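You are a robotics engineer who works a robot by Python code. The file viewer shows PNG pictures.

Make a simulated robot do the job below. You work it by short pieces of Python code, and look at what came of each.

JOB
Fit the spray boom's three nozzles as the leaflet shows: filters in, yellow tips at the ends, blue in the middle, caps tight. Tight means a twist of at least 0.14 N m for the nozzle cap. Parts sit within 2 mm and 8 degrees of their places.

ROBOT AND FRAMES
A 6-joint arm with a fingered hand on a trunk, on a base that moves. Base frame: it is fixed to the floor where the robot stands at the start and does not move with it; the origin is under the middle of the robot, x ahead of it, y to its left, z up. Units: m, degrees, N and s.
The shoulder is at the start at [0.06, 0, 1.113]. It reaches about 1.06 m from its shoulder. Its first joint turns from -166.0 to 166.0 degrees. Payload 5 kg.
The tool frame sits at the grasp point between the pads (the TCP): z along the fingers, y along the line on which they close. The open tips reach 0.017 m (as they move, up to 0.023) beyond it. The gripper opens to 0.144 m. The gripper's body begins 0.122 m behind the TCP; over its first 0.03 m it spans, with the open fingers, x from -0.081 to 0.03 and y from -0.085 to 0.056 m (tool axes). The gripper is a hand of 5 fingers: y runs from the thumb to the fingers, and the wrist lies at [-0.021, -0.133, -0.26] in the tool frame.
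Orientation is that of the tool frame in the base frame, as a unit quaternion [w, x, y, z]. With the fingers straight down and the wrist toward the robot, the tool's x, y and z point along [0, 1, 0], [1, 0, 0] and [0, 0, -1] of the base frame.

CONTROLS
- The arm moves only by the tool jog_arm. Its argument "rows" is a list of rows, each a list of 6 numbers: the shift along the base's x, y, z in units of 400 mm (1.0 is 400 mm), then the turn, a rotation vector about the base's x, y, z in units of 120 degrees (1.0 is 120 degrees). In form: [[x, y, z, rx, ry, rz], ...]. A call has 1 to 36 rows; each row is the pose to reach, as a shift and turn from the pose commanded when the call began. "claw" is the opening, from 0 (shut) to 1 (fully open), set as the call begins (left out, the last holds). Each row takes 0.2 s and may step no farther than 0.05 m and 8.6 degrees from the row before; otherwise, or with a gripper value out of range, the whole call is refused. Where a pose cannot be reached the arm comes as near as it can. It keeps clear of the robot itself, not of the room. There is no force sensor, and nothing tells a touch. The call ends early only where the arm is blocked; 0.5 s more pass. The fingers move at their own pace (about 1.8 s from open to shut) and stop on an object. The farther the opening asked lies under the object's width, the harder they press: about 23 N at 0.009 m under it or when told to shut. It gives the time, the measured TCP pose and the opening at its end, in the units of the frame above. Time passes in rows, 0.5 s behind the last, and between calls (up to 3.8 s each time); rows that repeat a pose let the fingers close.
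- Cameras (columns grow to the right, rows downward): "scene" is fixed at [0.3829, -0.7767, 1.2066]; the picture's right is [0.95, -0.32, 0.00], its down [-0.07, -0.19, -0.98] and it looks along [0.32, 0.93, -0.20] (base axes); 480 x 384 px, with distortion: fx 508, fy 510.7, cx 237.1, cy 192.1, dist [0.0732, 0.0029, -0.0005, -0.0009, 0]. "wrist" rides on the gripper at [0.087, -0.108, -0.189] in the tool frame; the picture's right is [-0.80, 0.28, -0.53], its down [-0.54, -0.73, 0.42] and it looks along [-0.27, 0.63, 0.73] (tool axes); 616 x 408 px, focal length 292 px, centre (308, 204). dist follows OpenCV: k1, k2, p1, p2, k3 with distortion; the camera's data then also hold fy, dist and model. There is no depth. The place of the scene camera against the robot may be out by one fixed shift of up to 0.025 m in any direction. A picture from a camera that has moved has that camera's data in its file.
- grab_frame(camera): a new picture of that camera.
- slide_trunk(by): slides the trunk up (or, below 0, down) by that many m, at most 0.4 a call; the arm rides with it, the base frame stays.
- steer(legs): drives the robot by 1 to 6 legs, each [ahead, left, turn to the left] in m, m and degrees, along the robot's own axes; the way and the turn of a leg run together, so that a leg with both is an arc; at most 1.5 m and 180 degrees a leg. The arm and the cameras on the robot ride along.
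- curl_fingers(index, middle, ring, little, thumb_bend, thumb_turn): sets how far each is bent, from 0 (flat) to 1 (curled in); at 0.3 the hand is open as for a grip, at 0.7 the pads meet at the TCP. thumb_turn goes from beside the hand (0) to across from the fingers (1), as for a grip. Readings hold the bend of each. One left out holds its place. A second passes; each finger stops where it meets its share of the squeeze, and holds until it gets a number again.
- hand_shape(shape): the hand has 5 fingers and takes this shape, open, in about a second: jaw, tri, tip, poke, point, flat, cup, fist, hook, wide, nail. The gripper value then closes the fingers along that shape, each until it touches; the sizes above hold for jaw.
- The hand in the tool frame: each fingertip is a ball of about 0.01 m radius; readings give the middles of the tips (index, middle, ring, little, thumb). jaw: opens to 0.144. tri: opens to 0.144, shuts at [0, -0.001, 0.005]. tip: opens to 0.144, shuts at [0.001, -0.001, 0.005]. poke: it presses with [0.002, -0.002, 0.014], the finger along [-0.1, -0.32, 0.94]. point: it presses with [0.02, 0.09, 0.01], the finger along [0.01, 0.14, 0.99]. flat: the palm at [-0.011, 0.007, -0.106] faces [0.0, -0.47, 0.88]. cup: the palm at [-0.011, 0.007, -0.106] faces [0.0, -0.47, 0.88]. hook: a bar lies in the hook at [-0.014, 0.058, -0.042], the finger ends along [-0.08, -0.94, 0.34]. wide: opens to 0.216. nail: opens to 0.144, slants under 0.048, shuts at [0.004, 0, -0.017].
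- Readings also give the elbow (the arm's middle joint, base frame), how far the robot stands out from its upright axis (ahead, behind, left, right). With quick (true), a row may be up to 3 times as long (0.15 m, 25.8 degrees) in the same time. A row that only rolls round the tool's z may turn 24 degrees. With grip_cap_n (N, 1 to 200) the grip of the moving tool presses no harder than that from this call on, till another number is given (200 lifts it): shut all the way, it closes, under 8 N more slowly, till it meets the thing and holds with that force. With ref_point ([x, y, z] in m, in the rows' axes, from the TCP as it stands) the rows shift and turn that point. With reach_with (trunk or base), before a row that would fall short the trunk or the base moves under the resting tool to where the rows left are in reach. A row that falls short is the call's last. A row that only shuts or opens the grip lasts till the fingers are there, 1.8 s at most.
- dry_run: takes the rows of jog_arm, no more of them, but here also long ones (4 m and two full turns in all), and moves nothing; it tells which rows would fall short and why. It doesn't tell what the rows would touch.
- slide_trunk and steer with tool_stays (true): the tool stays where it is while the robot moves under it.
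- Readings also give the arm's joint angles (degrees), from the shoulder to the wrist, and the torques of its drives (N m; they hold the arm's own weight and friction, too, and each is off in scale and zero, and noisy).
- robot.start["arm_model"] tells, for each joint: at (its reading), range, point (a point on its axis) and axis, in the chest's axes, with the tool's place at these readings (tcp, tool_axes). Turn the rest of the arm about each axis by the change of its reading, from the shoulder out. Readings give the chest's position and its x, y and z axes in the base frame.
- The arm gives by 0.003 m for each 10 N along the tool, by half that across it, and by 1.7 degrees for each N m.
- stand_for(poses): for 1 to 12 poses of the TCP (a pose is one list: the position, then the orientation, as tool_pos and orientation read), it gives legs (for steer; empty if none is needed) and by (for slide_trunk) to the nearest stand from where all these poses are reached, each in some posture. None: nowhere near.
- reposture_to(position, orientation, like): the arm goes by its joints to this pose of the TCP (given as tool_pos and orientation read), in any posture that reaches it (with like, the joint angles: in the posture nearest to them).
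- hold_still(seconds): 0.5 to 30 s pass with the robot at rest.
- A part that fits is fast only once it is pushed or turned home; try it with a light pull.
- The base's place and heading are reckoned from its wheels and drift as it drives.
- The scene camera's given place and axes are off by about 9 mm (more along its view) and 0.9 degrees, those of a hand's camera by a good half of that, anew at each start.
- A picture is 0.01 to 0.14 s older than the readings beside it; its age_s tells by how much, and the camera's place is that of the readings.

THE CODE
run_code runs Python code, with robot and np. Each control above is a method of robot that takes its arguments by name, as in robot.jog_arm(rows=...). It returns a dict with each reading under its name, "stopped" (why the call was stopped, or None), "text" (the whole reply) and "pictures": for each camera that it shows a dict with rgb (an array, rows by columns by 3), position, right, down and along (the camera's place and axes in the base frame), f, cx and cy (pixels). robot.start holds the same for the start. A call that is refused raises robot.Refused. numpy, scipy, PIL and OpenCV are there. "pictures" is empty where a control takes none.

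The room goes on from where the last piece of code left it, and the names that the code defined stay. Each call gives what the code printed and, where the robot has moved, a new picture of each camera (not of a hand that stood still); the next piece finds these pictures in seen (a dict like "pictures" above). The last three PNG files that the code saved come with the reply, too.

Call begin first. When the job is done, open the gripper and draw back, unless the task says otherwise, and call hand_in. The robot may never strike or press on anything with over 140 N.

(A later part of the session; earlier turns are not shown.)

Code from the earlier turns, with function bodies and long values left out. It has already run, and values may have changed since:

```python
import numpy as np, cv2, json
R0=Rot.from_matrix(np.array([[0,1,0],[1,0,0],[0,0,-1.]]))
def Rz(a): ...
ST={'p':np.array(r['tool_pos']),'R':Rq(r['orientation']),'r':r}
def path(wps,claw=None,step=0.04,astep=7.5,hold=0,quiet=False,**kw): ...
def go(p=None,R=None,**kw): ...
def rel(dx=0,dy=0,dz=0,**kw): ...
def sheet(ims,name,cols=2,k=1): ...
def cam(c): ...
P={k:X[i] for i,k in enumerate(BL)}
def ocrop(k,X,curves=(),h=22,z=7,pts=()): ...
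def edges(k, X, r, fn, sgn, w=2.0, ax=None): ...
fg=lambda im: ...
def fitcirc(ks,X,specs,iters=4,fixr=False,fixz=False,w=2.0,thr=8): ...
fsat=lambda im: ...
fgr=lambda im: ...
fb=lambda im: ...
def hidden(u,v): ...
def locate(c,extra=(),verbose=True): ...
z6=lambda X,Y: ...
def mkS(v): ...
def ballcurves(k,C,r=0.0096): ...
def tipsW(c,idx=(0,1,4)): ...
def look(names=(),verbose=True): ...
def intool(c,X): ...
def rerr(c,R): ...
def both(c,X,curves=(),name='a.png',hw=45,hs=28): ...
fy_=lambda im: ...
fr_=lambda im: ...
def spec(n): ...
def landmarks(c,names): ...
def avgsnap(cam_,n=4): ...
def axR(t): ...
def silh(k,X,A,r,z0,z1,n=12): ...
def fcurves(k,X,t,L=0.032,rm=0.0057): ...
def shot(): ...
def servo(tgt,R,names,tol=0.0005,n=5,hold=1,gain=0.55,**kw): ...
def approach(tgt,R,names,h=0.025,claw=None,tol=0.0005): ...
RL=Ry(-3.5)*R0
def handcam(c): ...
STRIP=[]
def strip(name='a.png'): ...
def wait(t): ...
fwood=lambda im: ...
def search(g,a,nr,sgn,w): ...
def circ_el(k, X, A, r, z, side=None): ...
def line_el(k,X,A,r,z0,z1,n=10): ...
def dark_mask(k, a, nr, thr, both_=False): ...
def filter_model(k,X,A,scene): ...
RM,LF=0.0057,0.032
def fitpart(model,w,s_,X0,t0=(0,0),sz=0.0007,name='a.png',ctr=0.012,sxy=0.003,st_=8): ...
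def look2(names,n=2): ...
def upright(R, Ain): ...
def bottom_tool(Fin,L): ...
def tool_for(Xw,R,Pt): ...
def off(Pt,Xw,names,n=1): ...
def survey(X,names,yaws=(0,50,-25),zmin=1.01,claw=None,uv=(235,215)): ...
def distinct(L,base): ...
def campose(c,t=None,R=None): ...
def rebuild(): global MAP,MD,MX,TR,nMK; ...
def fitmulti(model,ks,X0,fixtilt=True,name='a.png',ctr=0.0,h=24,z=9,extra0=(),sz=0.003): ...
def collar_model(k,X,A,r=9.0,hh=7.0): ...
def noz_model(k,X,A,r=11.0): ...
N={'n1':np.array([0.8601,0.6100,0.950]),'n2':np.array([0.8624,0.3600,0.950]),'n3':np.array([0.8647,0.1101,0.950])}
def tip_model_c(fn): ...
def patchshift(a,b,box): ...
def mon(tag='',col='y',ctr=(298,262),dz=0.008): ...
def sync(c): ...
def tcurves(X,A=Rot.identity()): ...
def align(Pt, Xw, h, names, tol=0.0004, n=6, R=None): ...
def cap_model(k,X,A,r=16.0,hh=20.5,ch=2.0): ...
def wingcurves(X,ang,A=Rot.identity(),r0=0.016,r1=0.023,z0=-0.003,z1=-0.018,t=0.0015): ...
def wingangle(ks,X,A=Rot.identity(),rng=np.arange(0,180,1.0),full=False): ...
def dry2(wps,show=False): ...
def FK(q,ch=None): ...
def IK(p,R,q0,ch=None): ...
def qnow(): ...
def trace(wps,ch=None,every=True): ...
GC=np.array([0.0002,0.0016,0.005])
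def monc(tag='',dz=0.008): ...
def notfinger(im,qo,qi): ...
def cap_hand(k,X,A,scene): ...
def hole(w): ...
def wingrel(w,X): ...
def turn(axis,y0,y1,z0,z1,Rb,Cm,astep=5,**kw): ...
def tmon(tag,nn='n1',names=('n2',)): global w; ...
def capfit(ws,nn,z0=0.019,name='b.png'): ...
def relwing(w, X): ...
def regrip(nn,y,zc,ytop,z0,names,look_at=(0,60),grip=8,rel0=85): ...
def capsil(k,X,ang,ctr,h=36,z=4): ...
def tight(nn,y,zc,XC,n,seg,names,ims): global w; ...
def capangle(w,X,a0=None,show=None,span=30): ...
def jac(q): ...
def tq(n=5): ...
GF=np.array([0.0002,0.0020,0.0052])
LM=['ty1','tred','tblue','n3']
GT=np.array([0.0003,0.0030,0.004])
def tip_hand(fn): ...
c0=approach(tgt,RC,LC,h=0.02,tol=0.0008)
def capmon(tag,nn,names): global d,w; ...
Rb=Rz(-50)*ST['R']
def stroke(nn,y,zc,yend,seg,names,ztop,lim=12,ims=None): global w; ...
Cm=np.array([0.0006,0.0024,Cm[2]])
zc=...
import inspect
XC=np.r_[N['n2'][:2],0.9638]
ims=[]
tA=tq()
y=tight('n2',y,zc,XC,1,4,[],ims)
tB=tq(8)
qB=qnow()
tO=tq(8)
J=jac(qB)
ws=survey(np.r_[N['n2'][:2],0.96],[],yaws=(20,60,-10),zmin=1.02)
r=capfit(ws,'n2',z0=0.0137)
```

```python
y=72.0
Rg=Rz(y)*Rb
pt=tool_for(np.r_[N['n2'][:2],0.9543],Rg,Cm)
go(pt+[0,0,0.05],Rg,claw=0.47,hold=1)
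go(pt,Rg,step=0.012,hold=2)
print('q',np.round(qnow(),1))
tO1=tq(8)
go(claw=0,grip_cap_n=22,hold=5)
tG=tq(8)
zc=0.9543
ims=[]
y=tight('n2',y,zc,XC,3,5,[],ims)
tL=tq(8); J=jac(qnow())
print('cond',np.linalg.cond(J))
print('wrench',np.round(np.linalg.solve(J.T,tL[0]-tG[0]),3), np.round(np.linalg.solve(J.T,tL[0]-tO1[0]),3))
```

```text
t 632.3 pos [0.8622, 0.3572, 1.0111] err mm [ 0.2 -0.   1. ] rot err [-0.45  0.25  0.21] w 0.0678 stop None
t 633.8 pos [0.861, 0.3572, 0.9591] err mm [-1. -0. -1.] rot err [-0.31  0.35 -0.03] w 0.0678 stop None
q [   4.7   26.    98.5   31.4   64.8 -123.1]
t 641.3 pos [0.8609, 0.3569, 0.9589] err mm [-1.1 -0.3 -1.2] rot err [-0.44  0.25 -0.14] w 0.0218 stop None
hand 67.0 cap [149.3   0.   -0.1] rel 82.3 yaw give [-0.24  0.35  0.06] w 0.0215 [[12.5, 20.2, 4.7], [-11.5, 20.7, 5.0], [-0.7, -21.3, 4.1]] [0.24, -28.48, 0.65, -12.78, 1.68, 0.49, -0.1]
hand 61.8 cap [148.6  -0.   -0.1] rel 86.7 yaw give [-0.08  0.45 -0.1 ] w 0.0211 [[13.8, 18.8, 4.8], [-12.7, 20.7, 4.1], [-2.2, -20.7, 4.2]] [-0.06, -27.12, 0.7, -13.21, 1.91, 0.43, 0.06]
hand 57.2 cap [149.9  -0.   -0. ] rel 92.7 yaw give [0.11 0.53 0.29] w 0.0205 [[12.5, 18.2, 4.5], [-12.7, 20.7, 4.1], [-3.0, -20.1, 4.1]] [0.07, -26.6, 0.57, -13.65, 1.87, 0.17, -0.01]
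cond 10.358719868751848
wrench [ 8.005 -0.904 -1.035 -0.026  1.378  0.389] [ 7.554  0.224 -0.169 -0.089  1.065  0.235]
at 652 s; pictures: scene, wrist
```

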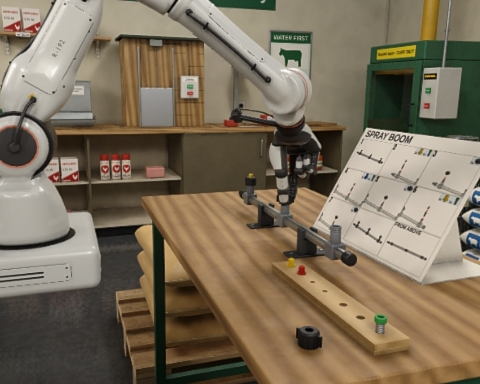

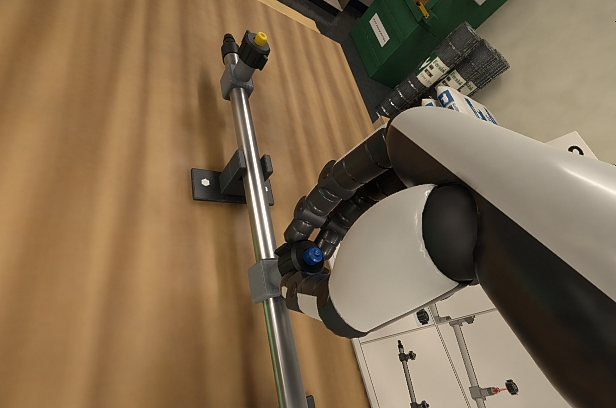

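```python
out=[]
for i in range(6):
    y=tight('n2',y,zc,XC,1,5.5,[],ims)
    tL=tq(5); J=jac(qnow())
    out.append((y,tL[0],qnow()))
    print('   cond',round(np.linalg.cond(J),1),'wrench',np.round(np.linalg.solve(J.T,tL[0]-tG[0]),2))
    if 149-y>123: break
```

```text
hand 52.4 cap [149.2  -0.1   0. ] rel 96.8 yaw give [0.09 0.43 0.96] w 0.0217 [[13.5, 18.8, 4.8], [-13.6, 21.5, 4.9], [-1.1, -20.7, 3.1]] [0.31, -26.75, 0.73, -13.86, 2.0, -0.04, 0.23]
   cond 10.9 wrench [10.28 -0.46 -1.99 -0.18  1.68  0.22]
hand 47.2 cap [148.7  -0.1  -0.1] rel 101.5 yaw give [0.21 0.58 1.28] w 0.0217 [[13.5, 18.8, 4.8], [-13.6, 21.5, 4.9], [-2.6, -19.9, 3.9]] [1.71, -26.29, 1.08, -14.29, 1.55, -0.87, 0.18]
   cond 11.7 wrench [11.96 -3.21 -2.84 -0.15  1.95  0.2 ]
hand 41.3 cap [172.3  -0.4   0.4] rel 131.0 yaw give [-0.02  0.56  0.86] w 0.022 [[12.2, 17.2, 5.5], [-13.9, 22.0, 5.1], [7.8, -17.6, 2.2]] [3.58, -26.17, 1.02, -14.74, 1.14, -1.73, 0.01]
   cond 13.5 wrench [14.54 -6.55 -2.69 -0.64  2.26  0.27]
hand 34.8 cap [148.7  -0.3   0.1] rel 113.9 yaw give [ 0.49  0.79 -0.09] w 0.0219 [[11.8, 15.8, 4.7], [-12.8, 23.3, 4.9], [1.8, -18.9, 3.5]] [4.84, -25.69, 0.65, -15.27, 0.56, -2.69, -0.44]
   cond 15.7 wrench [17.79 -8.28 -3.67 -0.93  3.12  0.46]
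hand 29.6 cap [148.6  -0.1   0. ] rel 119.1 yaw give [0.41 0.59 0.13] w 0.0208 [[12.8, 16.3, 4.8], [-12.7, 23.7, 5.0], [0.4, -19.5, 3.4]] [6.34, -24.46, 0.84, -15.72, 0.29, -2.89, -0.32]
   cond 18.8 wrench [18.98 -8.57 -3.24 -1.69  3.81  0.02]
hand 24.4 cap [85.8 -0.1 -0.1] rel 61.3 yaw give [0.64 0.76 0.51] w 0.0219 [[12.7, 15.1, 5.1], [-10.9, 23.0, 5.1], [-1.5, -20.2, 3.7]] [8.31, -24.77, 0.72, -14.22, -0.07, -3.64, -0.43]
   cond 22.9 wrench [ 19.43 -10.68  -2.48  -2.76   4.69  -0.85]
at 672 s; pictures: scene, wrist
```

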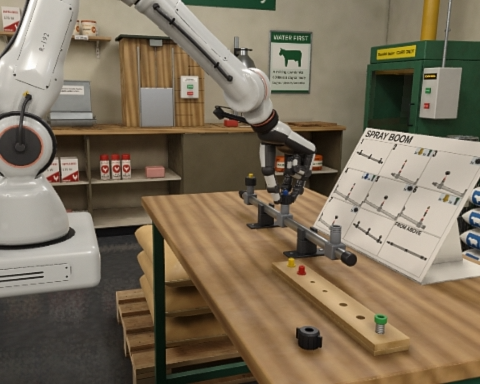

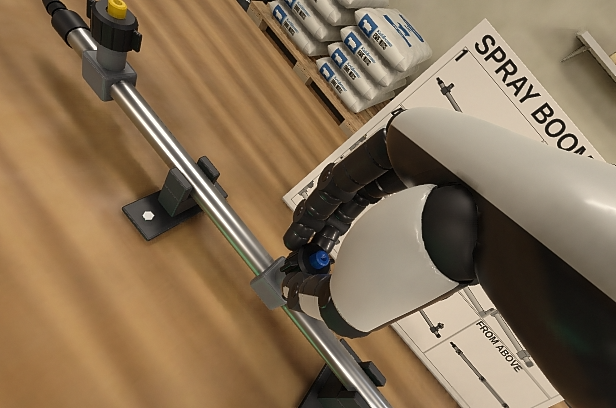

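```python
tL=tq(8)
go(claw=0.47,hold=5)
tO=tq(8); J=jac(qnow())
print('wrench',np.round(np.linalg.solve(J.T,tL[0]-tO[0]),2))
rel(0,0,0.06)
ws=survey(np.r_[N['n2'][:2],0.96],[],yaws=(20,60),zmin=1.02)
print(capfit(ws,'n2',z0=0.0137))
```

```text
t 679.1 pos [0.8602, 0.3597, 0.9607] err mm [0.1 1.3 0.6] rot err [-0.04  0.51 -0.03] w 0.068 stop None
wrench [  5.39 -13.66   0.79   1.32   0.01   0.46]
t 684.1 pos [0.8602, 0.3603, 1.0214] err mm [0.1 1.9 1.3] rot err [-0.    0.35 -0.19] w 0.068 stop None
locate n 278 corr [-0.18 -0.29  0.13  0.06 -0.03  0.02] sd [0.11 0.06 0.08] med 0.25 true-cmd mm [-0.  -0.1  0.4]
locate n 76 corr [ 0.34 -0.01 -0.75 -0.03 -0.01  0.05] sd [0.15 0.11 0.16] med 0.2 true-cmd mm [-0.6 -0.1 -0.5]
multi [0.8622 0.36   0.9641] rest [0. 0.] sd [0.3  0.14 0.48 0.01 0.01] n [40, 28]
cap top over nozzle [-0.22 -0.03 14.13] wings 151.0
(array([0.86218315, 0.35997327, 0.96412931]), np.float64(151.0))
at 687 s; pictures: scene, wrist, b.png
```

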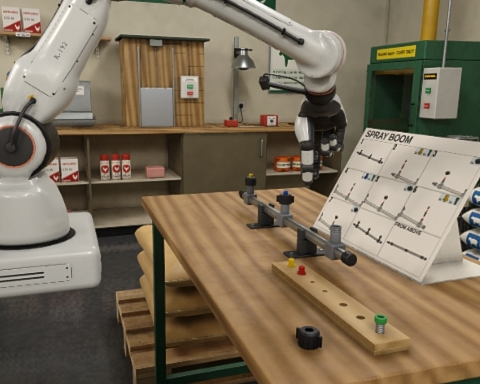

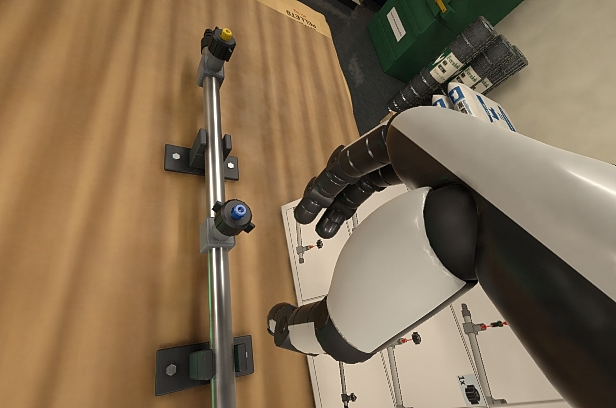

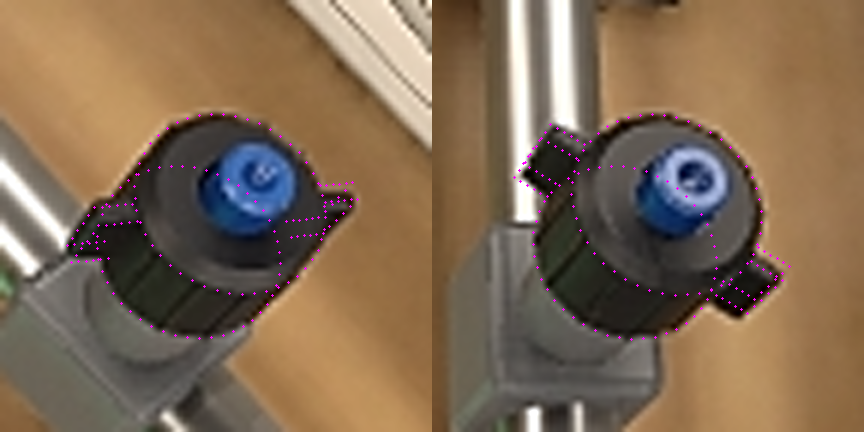

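```python
go(np.array([0.76,0.15,1.04]),Rz(20)*R0,claw=0.27,step=0.03)
ws=survey(P['f3t'],['f3t'],yaws=(20,55,-10),zmin=0.99)
ks=[cam(w) for w in ws]
r=fitmulti(collar_model,ks,P['f3t'])
print(r,P['f3t'])
```

```text
t 688.7 pos [0.7603, 0.1525, 1.0399] err mm [ 0.3  2.5 -0.1] rot err [ 0.69 -0.21 -0.21] w 0.0395 stop None
locate n 254 corr [ 0.51 -0.35  0.42 -0.07 -0.04  0.08] sd [0.19 0.22 0.3 ] med 0.54 true-cmd mm [ 0.5 -2.2 -0.2]
locate n 156 corr [-1.57  0.39  0.04  0.02 -0.08 -0.03] sd [0.22 0.23 0.23] med 0.21 true-cmd mm [-8.   0.5 -0.2]
locate n 159 corr [-1.35  0.33 -0.   -0.02  0.01 -0.01] sd [0.29 0.2  0.37] med 0.33 true-cmd mm [-7.9  3.7 -0.5]
multi [ 0.7904 -0.1652  0.8917] rest [-0.  0.] sd [0.2  0.09 0.32 0.01 0.01] n [56, 56, 56]
(array([ 0.79044968, -0.16521969,  0.89168128]), array([-0.0000129 ,  0.00001564])) [ 0.79045362 -0.16610907  0.89175996]
at 696 s; pictures: scene, wrist, a.png
```

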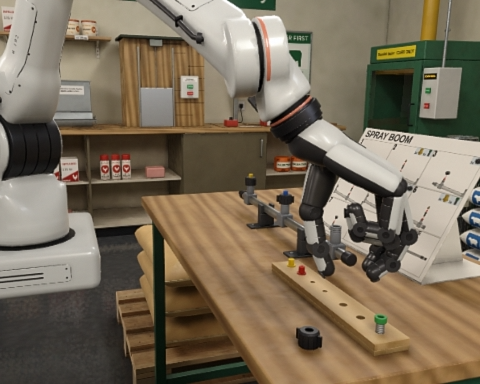

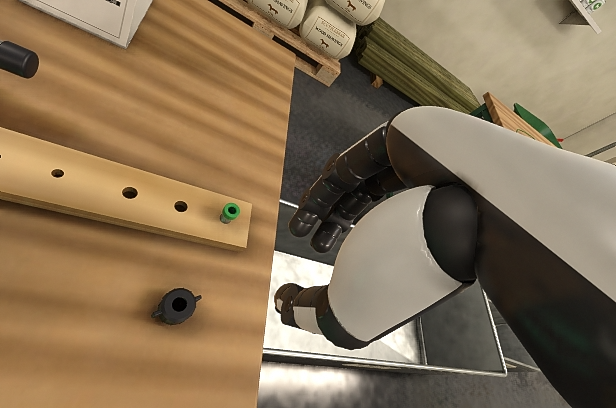

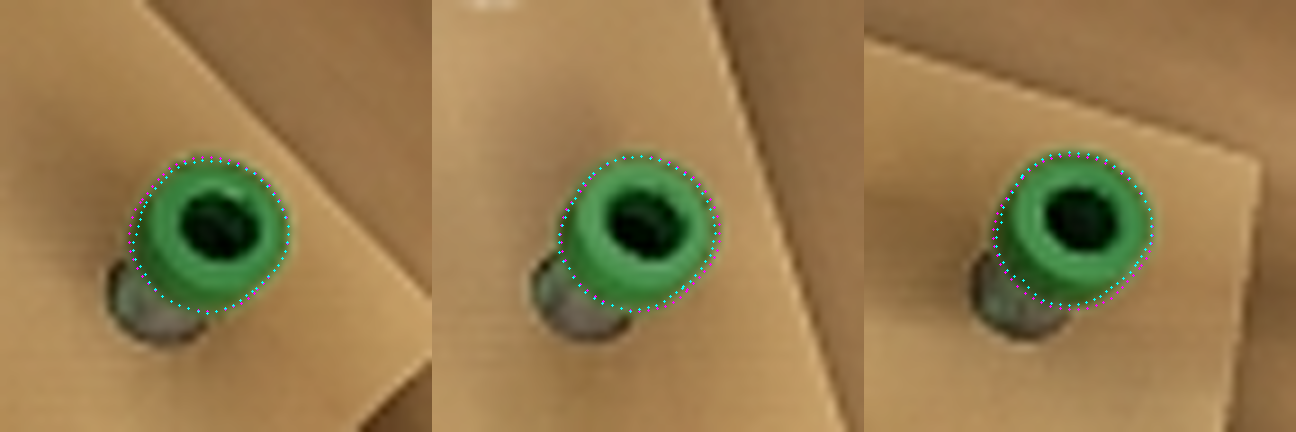

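```python
print(ST['p'], np.round(qnow(),1))
print({k:(v if k not in('pictures',) else None) for k,v in ST['r'].items()} if 'r' in ST else ST.keys())
for w in ws: print(w['tp'],w['cmdp'],w['fp'])
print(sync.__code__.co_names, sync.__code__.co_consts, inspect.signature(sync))
```

```text
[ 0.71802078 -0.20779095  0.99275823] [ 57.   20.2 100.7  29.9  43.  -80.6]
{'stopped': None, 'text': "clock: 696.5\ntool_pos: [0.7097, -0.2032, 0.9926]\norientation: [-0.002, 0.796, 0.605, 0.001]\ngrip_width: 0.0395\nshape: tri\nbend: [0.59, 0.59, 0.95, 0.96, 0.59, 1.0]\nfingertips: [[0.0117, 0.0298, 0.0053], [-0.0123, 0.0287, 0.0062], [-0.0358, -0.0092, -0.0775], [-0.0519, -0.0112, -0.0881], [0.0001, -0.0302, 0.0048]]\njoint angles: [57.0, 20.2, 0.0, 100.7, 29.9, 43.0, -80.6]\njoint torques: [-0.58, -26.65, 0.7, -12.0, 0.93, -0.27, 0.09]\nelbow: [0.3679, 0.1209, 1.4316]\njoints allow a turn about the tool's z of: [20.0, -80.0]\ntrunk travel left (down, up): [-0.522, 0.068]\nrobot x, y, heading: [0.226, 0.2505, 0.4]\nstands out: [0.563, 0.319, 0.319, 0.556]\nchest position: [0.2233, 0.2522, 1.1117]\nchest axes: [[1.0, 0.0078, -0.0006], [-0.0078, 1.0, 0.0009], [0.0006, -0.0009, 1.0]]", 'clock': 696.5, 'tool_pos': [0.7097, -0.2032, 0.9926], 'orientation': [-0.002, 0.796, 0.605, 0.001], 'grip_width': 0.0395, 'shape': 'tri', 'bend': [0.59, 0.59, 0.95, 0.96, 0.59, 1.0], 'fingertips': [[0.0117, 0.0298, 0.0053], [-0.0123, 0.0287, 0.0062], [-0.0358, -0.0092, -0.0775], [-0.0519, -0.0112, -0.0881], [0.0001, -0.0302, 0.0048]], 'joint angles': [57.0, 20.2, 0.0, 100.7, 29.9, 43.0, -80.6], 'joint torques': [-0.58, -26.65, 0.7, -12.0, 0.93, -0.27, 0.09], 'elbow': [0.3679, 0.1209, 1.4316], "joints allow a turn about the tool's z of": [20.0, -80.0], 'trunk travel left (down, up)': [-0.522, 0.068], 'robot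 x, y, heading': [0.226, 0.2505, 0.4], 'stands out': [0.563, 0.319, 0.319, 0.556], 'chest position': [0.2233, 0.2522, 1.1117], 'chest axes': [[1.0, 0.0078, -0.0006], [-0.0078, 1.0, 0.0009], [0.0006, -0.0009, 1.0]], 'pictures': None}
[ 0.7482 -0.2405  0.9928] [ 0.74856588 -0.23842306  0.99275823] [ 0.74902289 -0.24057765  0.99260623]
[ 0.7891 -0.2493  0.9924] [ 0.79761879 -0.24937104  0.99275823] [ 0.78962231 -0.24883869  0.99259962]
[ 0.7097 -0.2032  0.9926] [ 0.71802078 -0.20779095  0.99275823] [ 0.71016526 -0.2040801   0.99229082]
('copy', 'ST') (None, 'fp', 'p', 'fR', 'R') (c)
at 696 s; pictures: none, as the robot has not moved
```

```python
w=look(['f3t']); sync(w)
F3=np.array([0.7904,-0.1656,0.8917])
tgt=np.r_[F3[:2],0.8868]-RL.apply(GF)
wps=[(np.r_[tgt[:2],0.96],RL),(tgt,RL),(np.r_[tgt[:2],0.94],RL),(np.array([0.786,-0.116,0.94]),RL),(np.array([0.786,-0.05,1.0]),RL),(np.array([0.8647,0.11,1.0]),RL),(np.array([0.8647,0.11,0.955]),RL)]
trace(wps)
print(dry2(wps))
```

```text
locate n 152 corr [-1.34  0.2   0.03 -0.02  0.   -0.02] sd [0.3  0.21 0.38] med 0.37 true-cmd mm [-7.8  3.6 -0.4]
[ 0.788 -0.166  0.96 ] yaw 0 [ 52.  29.  95.  39.  47. -99.] res 0.0 min j6 45 wrist [ 0.64 -0.19  1.21]
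[ 0.788 -0.166  0.892] yaw 0 [  51.   34.   97.   48.   42. -107.] res 0.0 min j6 42 wrist [ 0.64 -0.19  1.14]
[ 0.788 -0.166  0.94 ] yaw 0 [  51.   30.   96.   41.   46. -101.] res 0.0 min j6 46 wrist [ 0.64 -0.19  1.19]
[ 0.786 -0.116  0.94 ] yaw 0 [  48.   25.  104.   46.   41. -102.] res 0.0 min j6 41 wrist [ 0.64 -0.14  1.19]
[ 0.786 -0.05   1.   ] yaw 0 [ 43.  13. 111.  40.  40. -90.] res 0.0 min j6 40 wrist [ 0.64 -0.07  1.25]
[0.865 0.11  1.   ] yaw 0 [ 21.  11. 114.  34.  25. -60.] res 0.0 min j6 25 wrist [0.72 0.09 1.25]
[0.865 0.11  0.955] yaw 0 [ 21.  15. 116.  48.  20. -72.] res 0.0 min j6 20 wrist [0.72 0.09 1.21]
every row is in reach
at 696 s; pictures: scene, wrist
```

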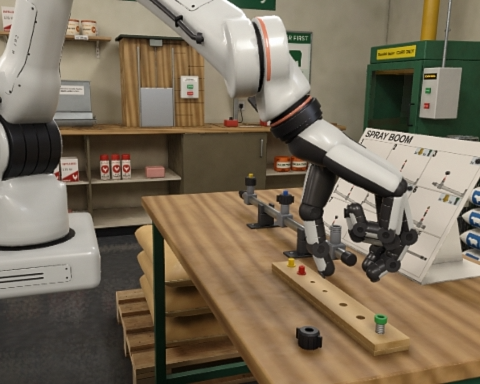

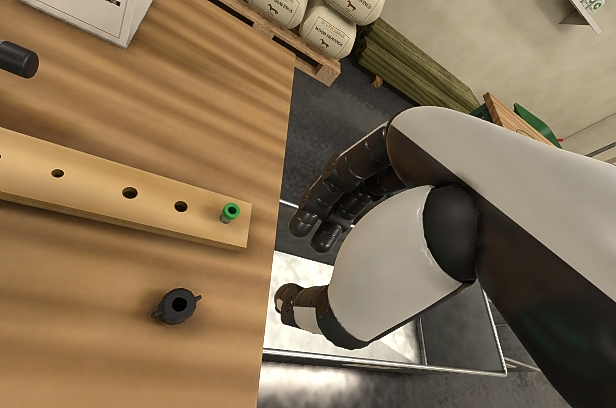

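```python
P['f3t']=F3.copy()
go(np.r_[tgt[:2],0.96],RL,claw=0.22,step=0.025,hold=1)
r=approach(tgt,RL,['f3t'],h=0.025)
w=look(['f3t'])
print('filter top in tool',np.round(intool(w,F3)*1000,2), 'tips',np.round(w['tips'][[0,1,4]]*1000,1))
both(w,F3)
```

```text
t 697.9 pos [0.7892, -0.1663, 0.9599] err mm [ 1.1 -0.5 -0.1] rot err [ 0.25  0.18 -0.15] w 0.0329 stop None
  pre [-1.  -0.3  4. ]
  err [-1.  -0.4  1.3] [ 0.09  0.13 -0.22]
  err [-0.8  0.3 -0.3] [ 0.12  0.1  -0.23]
  err [ 0.3  0.4 -0.7] [ 0.12  0.12 -0.23]
  err [ 0.2 -0.2  0.1] [ 0.12  0.09 -0.23]
locate n 279 corr [ 0.67 -0.17 -0.13  0.02 -0.04  0.05] sd [0.17 0.12 0.19] med 0.37 true-cmd mm [ 0.  -0.5 -0.1]
filter top in tool [0.41 2.12 0.42] tips [[ 11.4  25.6   5. ]
 [-11.3  25.9   5.3]
 [ -0.3 -27.1   3.7]]
at 702 s; pictures: scene, wrist, a.png
```

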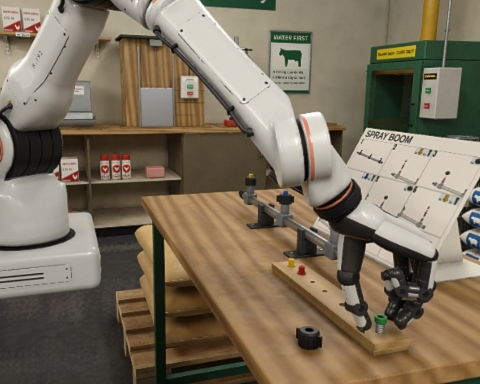

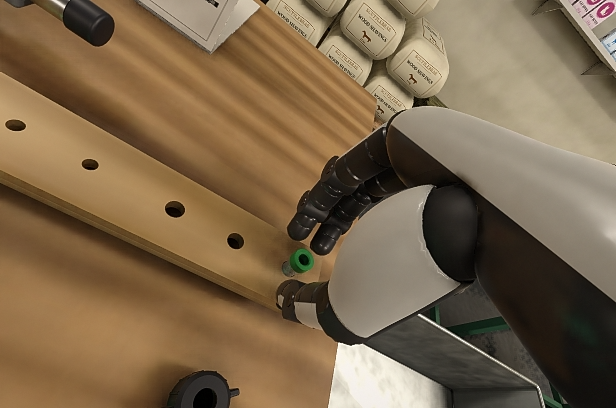

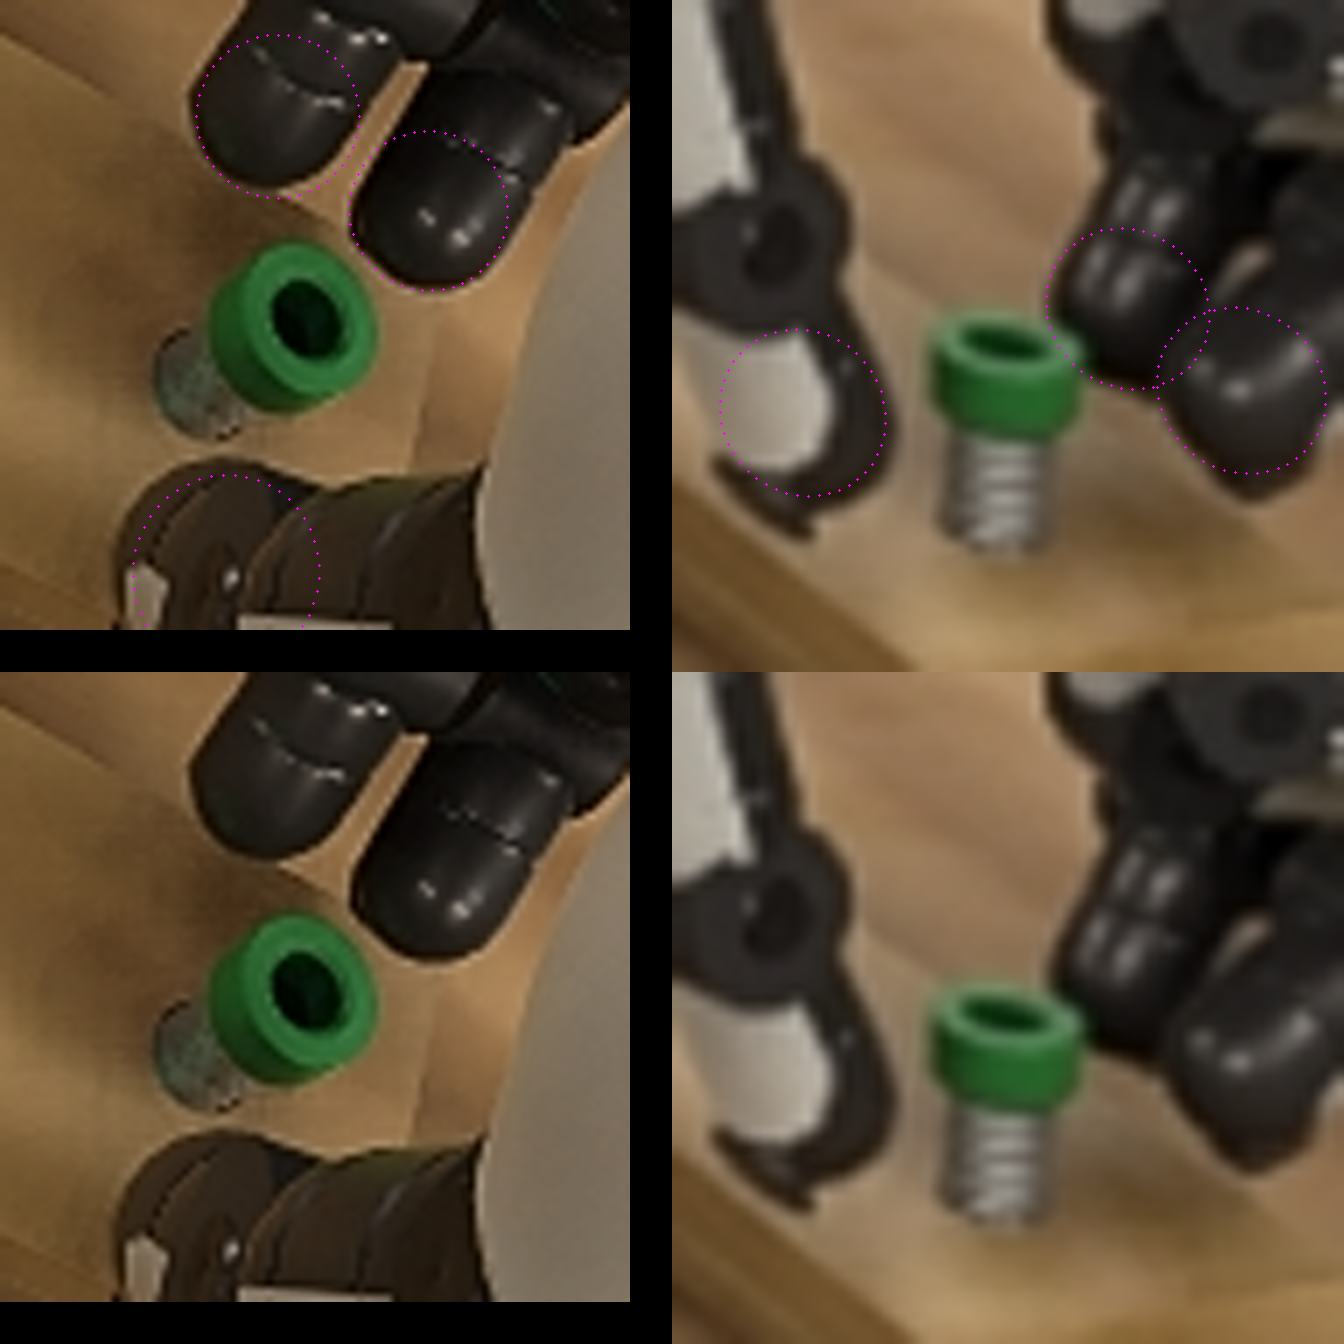

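```python
STRIP.clear()
mon('open','g')
go(claw=0.135,hold=2,quiet=True); mon('0.135','g')
go(claw=0,grip_cap_n=1.5,hold=4); mon('closed','g')
c0=look([])
for dz in (0.003,0.004,0.006):
    rel(0,0,dz); mon('up','g')
strip()
```

```text
open t 702.0 w 0.033 [[11.4, 25.6, 5.0], [-11.3, 25.9, 5.3], [-0.3, -27.1, 3.7]] blob 301.03 260.2 311
0.135 t 703.7 w 0.0185 [[12.0, 19.8, 5.6], [-11.6, 18.7, 5.3], [-1.7, -21.6, 4.8]] blob 301.99 259.87 289
t 705.5 pos [0.7871, -0.1661, 0.8926] err mm [-1.1 -0.6  0.5] rot err [ 0.27  0.25 -0.54] w 0.0067 stop None
closed t 705.5 w 0.0067 [[12.5, 12.9, 6.2], [-11.6, 14.7, 6.0], [0.5, -15.6, 5.0]] blob 302.87 256.94 211
locate n 268 corr [ 0.63 -0.15 -0.2   0.03 -0.04  0.05] sd [0.22 0.16 0.2 ] med 0.36 true-cmd mm [ 0.1 -0.5 -0.2]
t 706.2 pos [0.7871, -0.1675, 0.8957] err mm [-1.1 -2.   0.6] rot err [ 0.27  0.25 -0.62] w 0.0067 stop None
up t 706.2 w 0.0067 [[12.5, 12.9, 6.2], [-11.6, 14.7, 6.0], [0.5, -15.6, 5.0]] blob 302.47 256.96 220
t 706.8 pos [0.788, -0.1665, 0.8985] err mm [-0.2 -1.  -0.6] rot err [ 0.27  0.25 -0.54] w 0.0067 stop None
up t 706.8 w 0.0067 [[12.5, 12.9, 6.2], [-11.6, 14.7, 6.0], [0.5, -15.6, 5.0]] blob 302.58 256.97 223
t 707.3 pos [0.7875, -0.1657, 0.9061] err mm [-0.7 -0.2  1. ] rot err [ 0.27  0.09 -0.38] w 0.0067 stop None
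up t 707.3 w 0.0067 [[12.5, 12.9, 6.2], [-11.6, 14.7, 6.0], [0.5, -15.6, 5.0]] blob 302.54 257.0 219
at 707 s; pictures: scene, wrist, a.png
```

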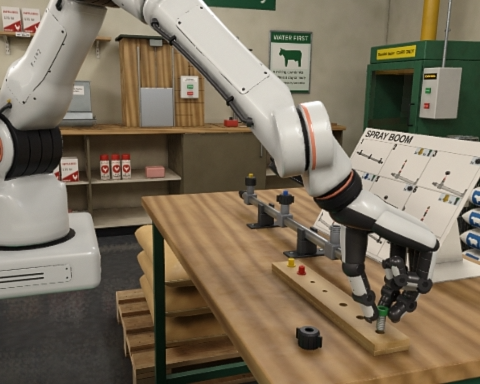

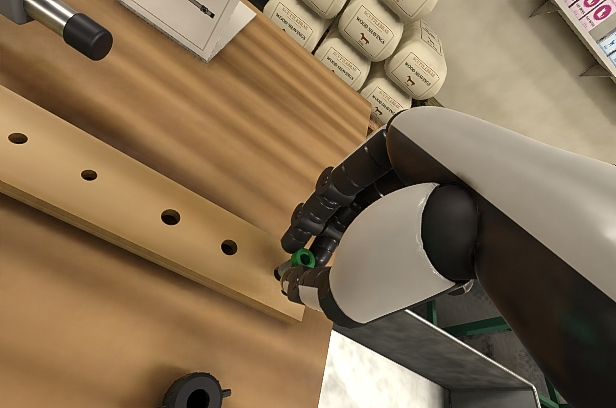

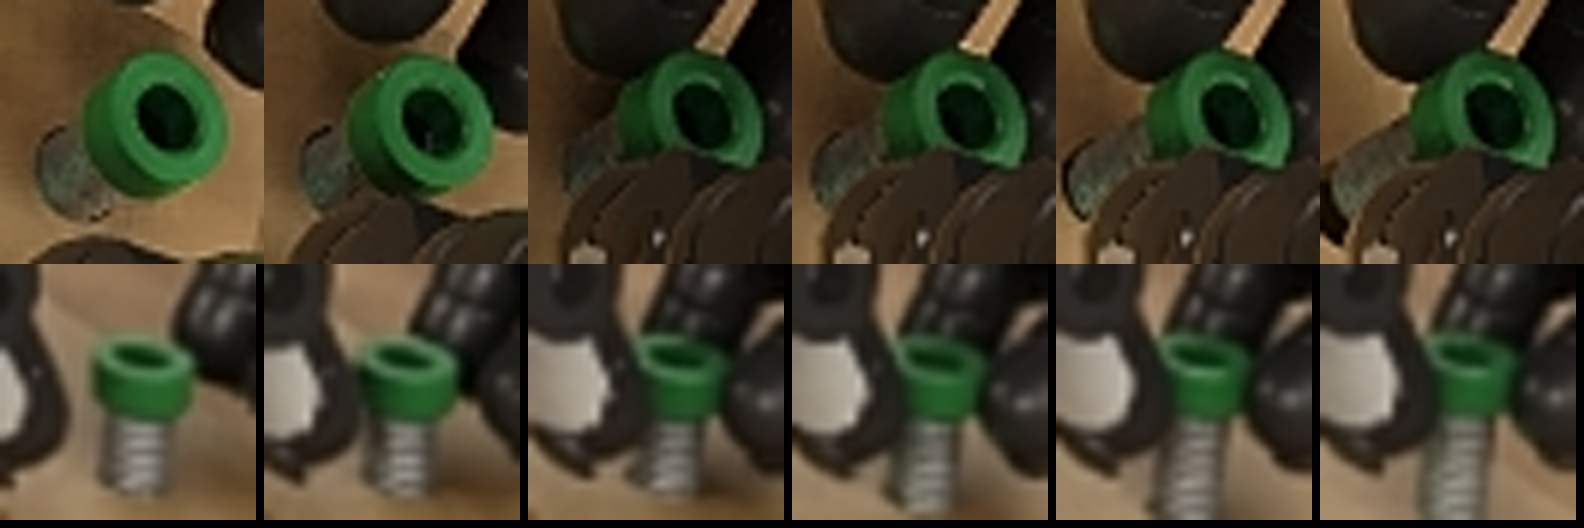

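```python
go(np.r_[ST['p'][:2],0.94],step=0.006,hold=1); mon('up','g')
go(np.array([0.786,-0.116,0.94]),step=0.008,hold=2); mon('moved','g')
LM=['ty1','tred','n3']
w=look2(LM); s_=avgsnap('scene')
X_,A_=fitpart(filter_model,w,s_,w['fp']+w['fR'].apply(intool(c0,P['f3t'])),sz=0.0005)
Fin=(intool(w,X_),w['fR'].inv()*A_); RU=upright(RL,Fin[1]); Bt=bottom_tool(Fin,LF)
print('Fin',np.round(Fin[0]*1000,2),'axis world',np.round(A_.apply([0,0,1]),3),'Bt',np.round(Bt*1000,2),'RU',np.round((RU*R0.inv()).as_rotvec(degrees=True),2))
```

```text
t 708.9 pos [0.7889, -0.1671, 0.9404] err mm [ 0.7 -1.6  0.4] rot err [ 0.27  0.09 -0.38] w 0.0067 stop None
up t 708.9 w 0.0067 [[12.5, 12.9, 6.2], [-11.6, 14.7, 6.0], [0.5, -15.6, 5.0]] blob 302.27 257.01 220
t 710.8 pos [0.786, -0.1152, 0.9401] err mm [0.  0.8 0.1] rot err [0.33 0.17 0.03] w 0.0067 stop None
moved t 710.8 w 0.0067 [[12.5, 12.9, 6.2], [-11.6, 14.7, 6.0], [0.5, -15.6, 5.0]] blob 302.51 256.99 219
locate n 396 corr [ 1.27 -0.4  -0.59 -0.05 -0.02 -0.02] sd [0.12 0.08 0.14] med 0.33 true-cmd mm [ 1.5 -0.2 -0.7]
fit top in tool [0.56 2.2  0.47] tilt [2.9 1.2] sd [0.21 0.14 0.23 0.36 0.49] n [[40, 4, 0, 11, 19], [18, 8]]
Fin [0.56 2.2  0.47] axis world [ 0.021 -0.051  0.998] Bt [ 2.16 -0.36 32.33] RU [-2.86 -4.61  0.09]
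at 711 s; pictures: scene, wrist, a.png
```

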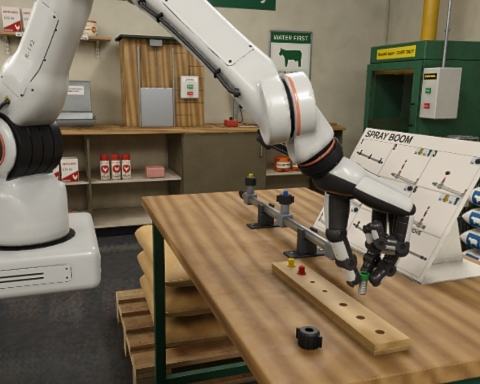

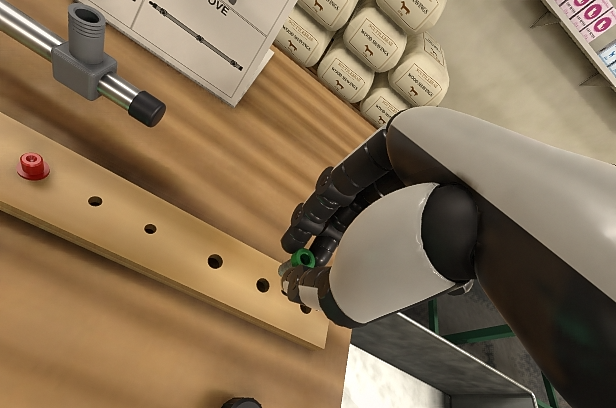

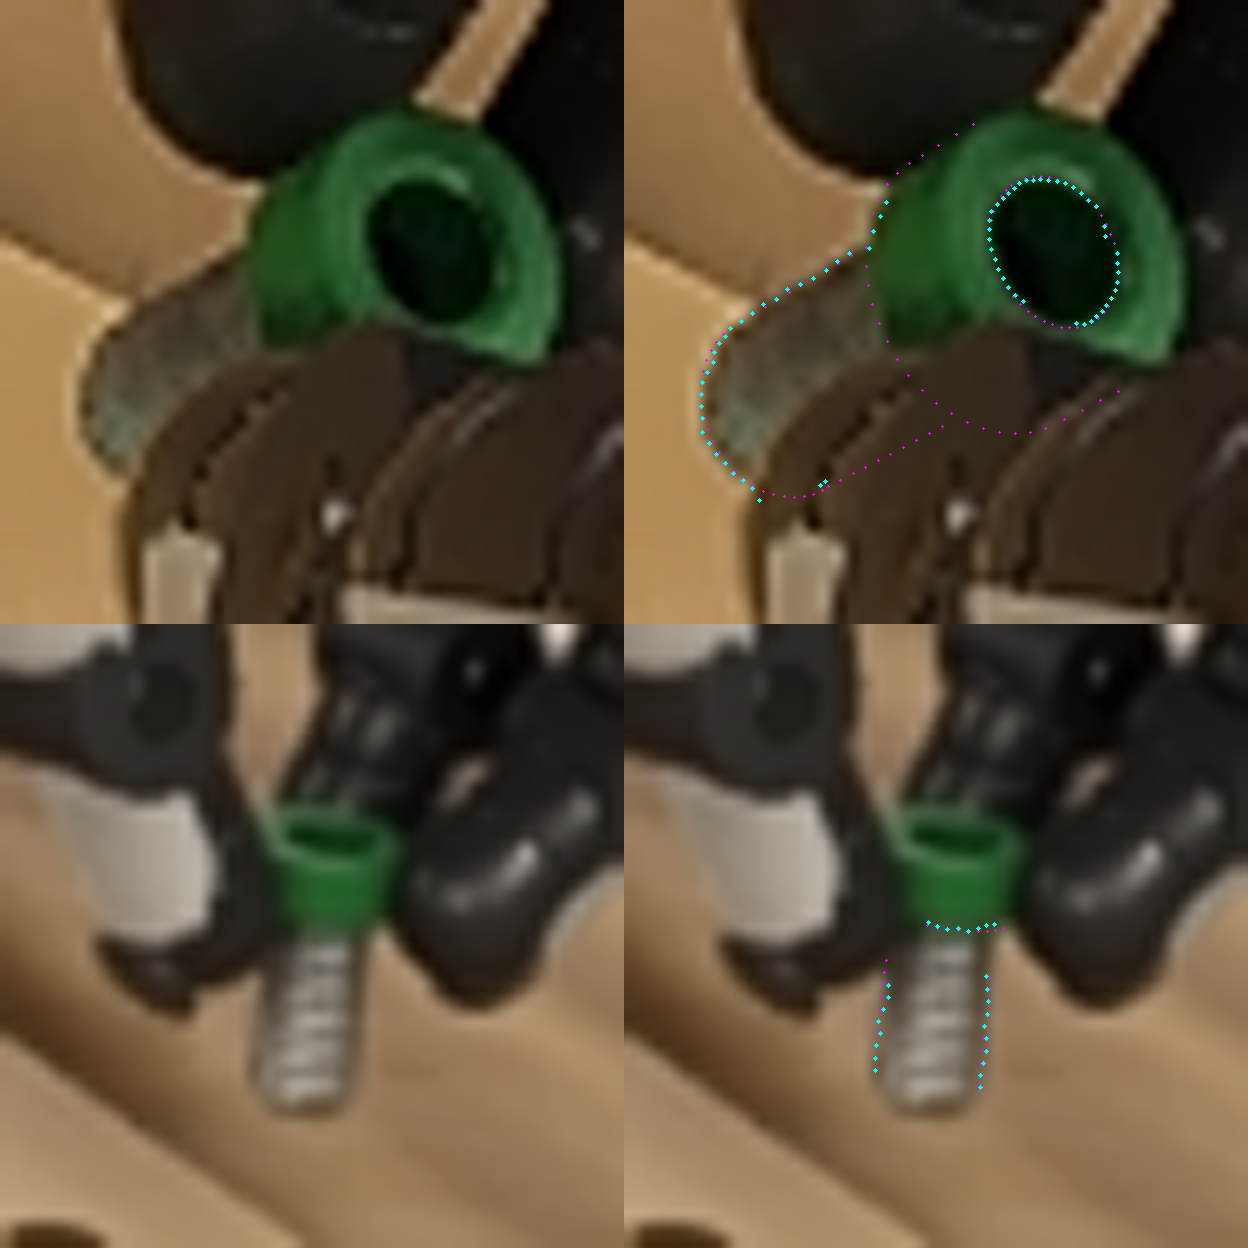

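```python
AX=N['n3'].copy()
ph=tool_for(AX+[0,0,0.015],RU,Bt)
print(ph)
go(np.array([0.786,-0.06,1.0]),RU,step=0.012,astep=2)
go(np.r_[ph[:2],1.003],step=0.015,hold=1); mon('over','g')
go(ph,step=0.005,hold=1)
off(Bt,AX,['n3','ty1','tred'])
align(Bt,AX,0.003,['n3','ty1','tred'])
mon('aligned','g')
w=look(['n3','ty1','tred'])
both(w,AX,hw=35,hs=22)
```

```text
[0.86246497 0.10955747 0.99732068]
t 712.6 pos [0.7855, -0.0597, 1.0011] err mm [-0.5  0.3  1.1] rot err [-0.13  0.14 -0.1 ] w 0.0067 stop None
t 716.2 pos [0.8615, 0.1099, 1.0026] err mm [-1.   0.3 -0.4] rot err [-0.05  0.23 -0.01] w 0.0067 stop None
over t 716.2 w 0.0067 [[12.5, 12.9, 6.2], [-11.6, 14.7, 6.0], [0.5, -15.6, 5.0]] blob 302.3 257.21 239
t 717.0 pos [0.8621, 0.1102, 0.9973] err mm [-0.4  0.6 -0. ] rot err [ 0.03  0.14 -0.17] w 0.0067 stop None
  off [-0.5  0.8 14. ]
  off [-0.5  0.8 10.9]
  off [-0.1 -1.6  2. ]
  off [ 0.1 -0.2  1.1]
  off [-0.1  0.1  0.4]
aligned t 718.8 w 0.0067 [[12.5, 12.9, 6.2], [-11.6, 14.7, 6.0], [0.5, -15.6, 5.0]] blob 302.4 257.49 243
locate n 229 corr [ 0.24  0.32  0.22 -0.03  0.01  0.05] sd [0.09 0.07 0.13] med 0.2 true-cmd mm [-0.2 -0.5  0.2]
at 719 s; pictures: scene, wrist, a.png
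```

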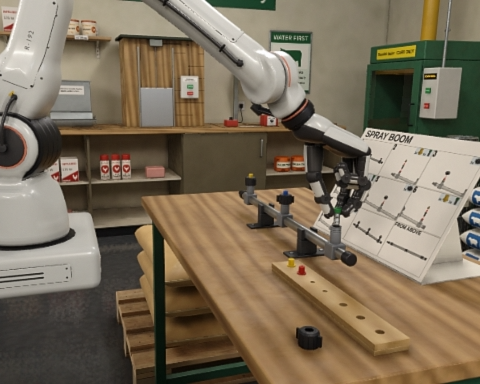

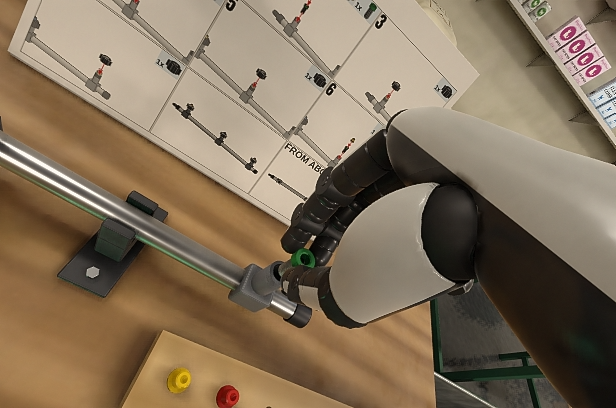

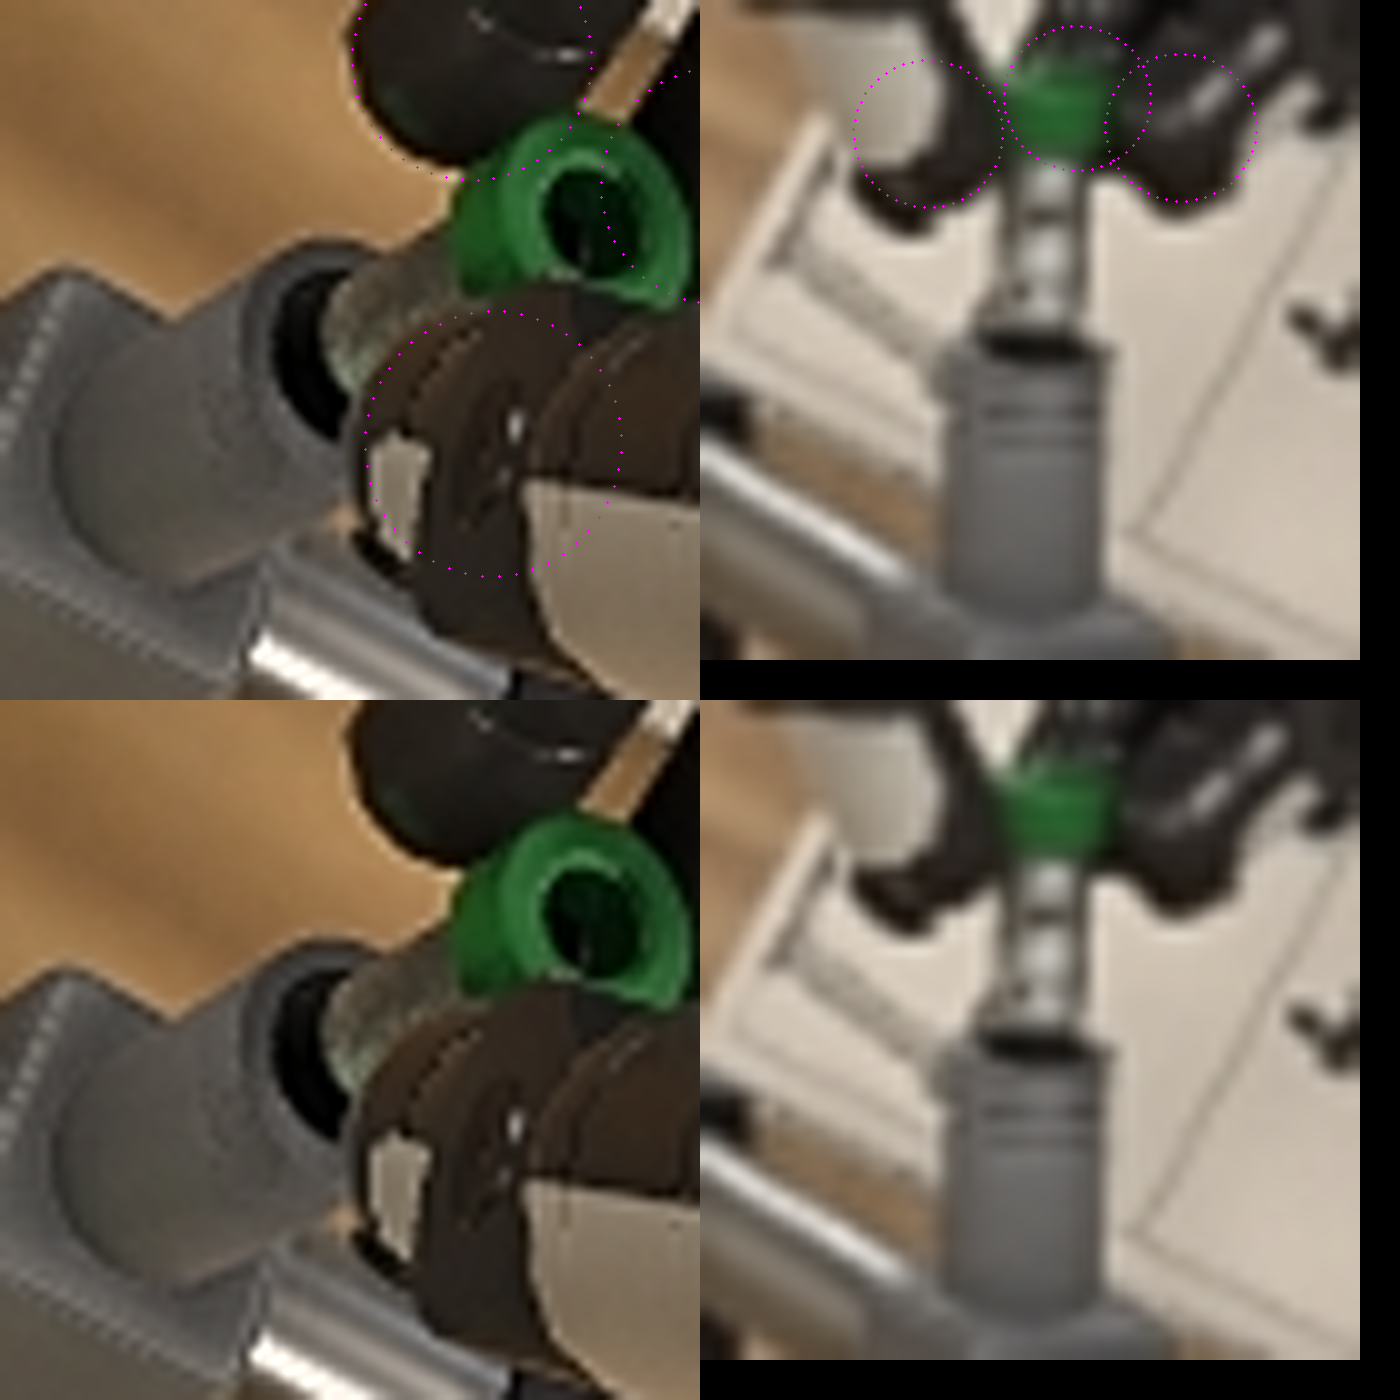

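```python
w=look2(['n3','ty1','tred']); s_=avgsnap('scene',6)
Xt=w['fp']+w['fR'].apply(Fin[0]); Xb=w['fp']+w['fR'].apply(Bt)
def circ(X,r): 
    a=np.linspace(0,2*np.pi,40); return X+np.c_[r*np.cos(a),r*np.sin(a),0*a]
cur=[circ(AX,0.0108),circ(AX,0.007),circ(AX-[0,0,0.02],0.0108),circ(Xb,0.006),circ(Xb+[0,0,0.012],0.006),circ(Xt,0.009),circ(Xt-[0,0,0.007],0.009)]
print(Xb-AX)
ims=[ocrop(cam(w),AX+[0,0,0.008],cur,h=32,z=10),ocrop(cam(s_),AX+[0,0,0.008],cur,h=20,z=16),ocrop(cam(w),AX+[0,0,0.008],(),h=32,z=10),ocrop(cam(s_),AX+[0,0,0.008],(),h=20,z=16)]
sheet(ims,'a.png',2)
```

```text
locate n 240 corr [ 0.32  0.28  0.12 -0.02  0.01  0.05] sd [0.08 0.06 0.12] med 0.2 true-cmd mm [-0.2 -0.5  0.1]
[-0.00000161  0.00011243  0.00337532]
at 719 s; pictures: a.png
```

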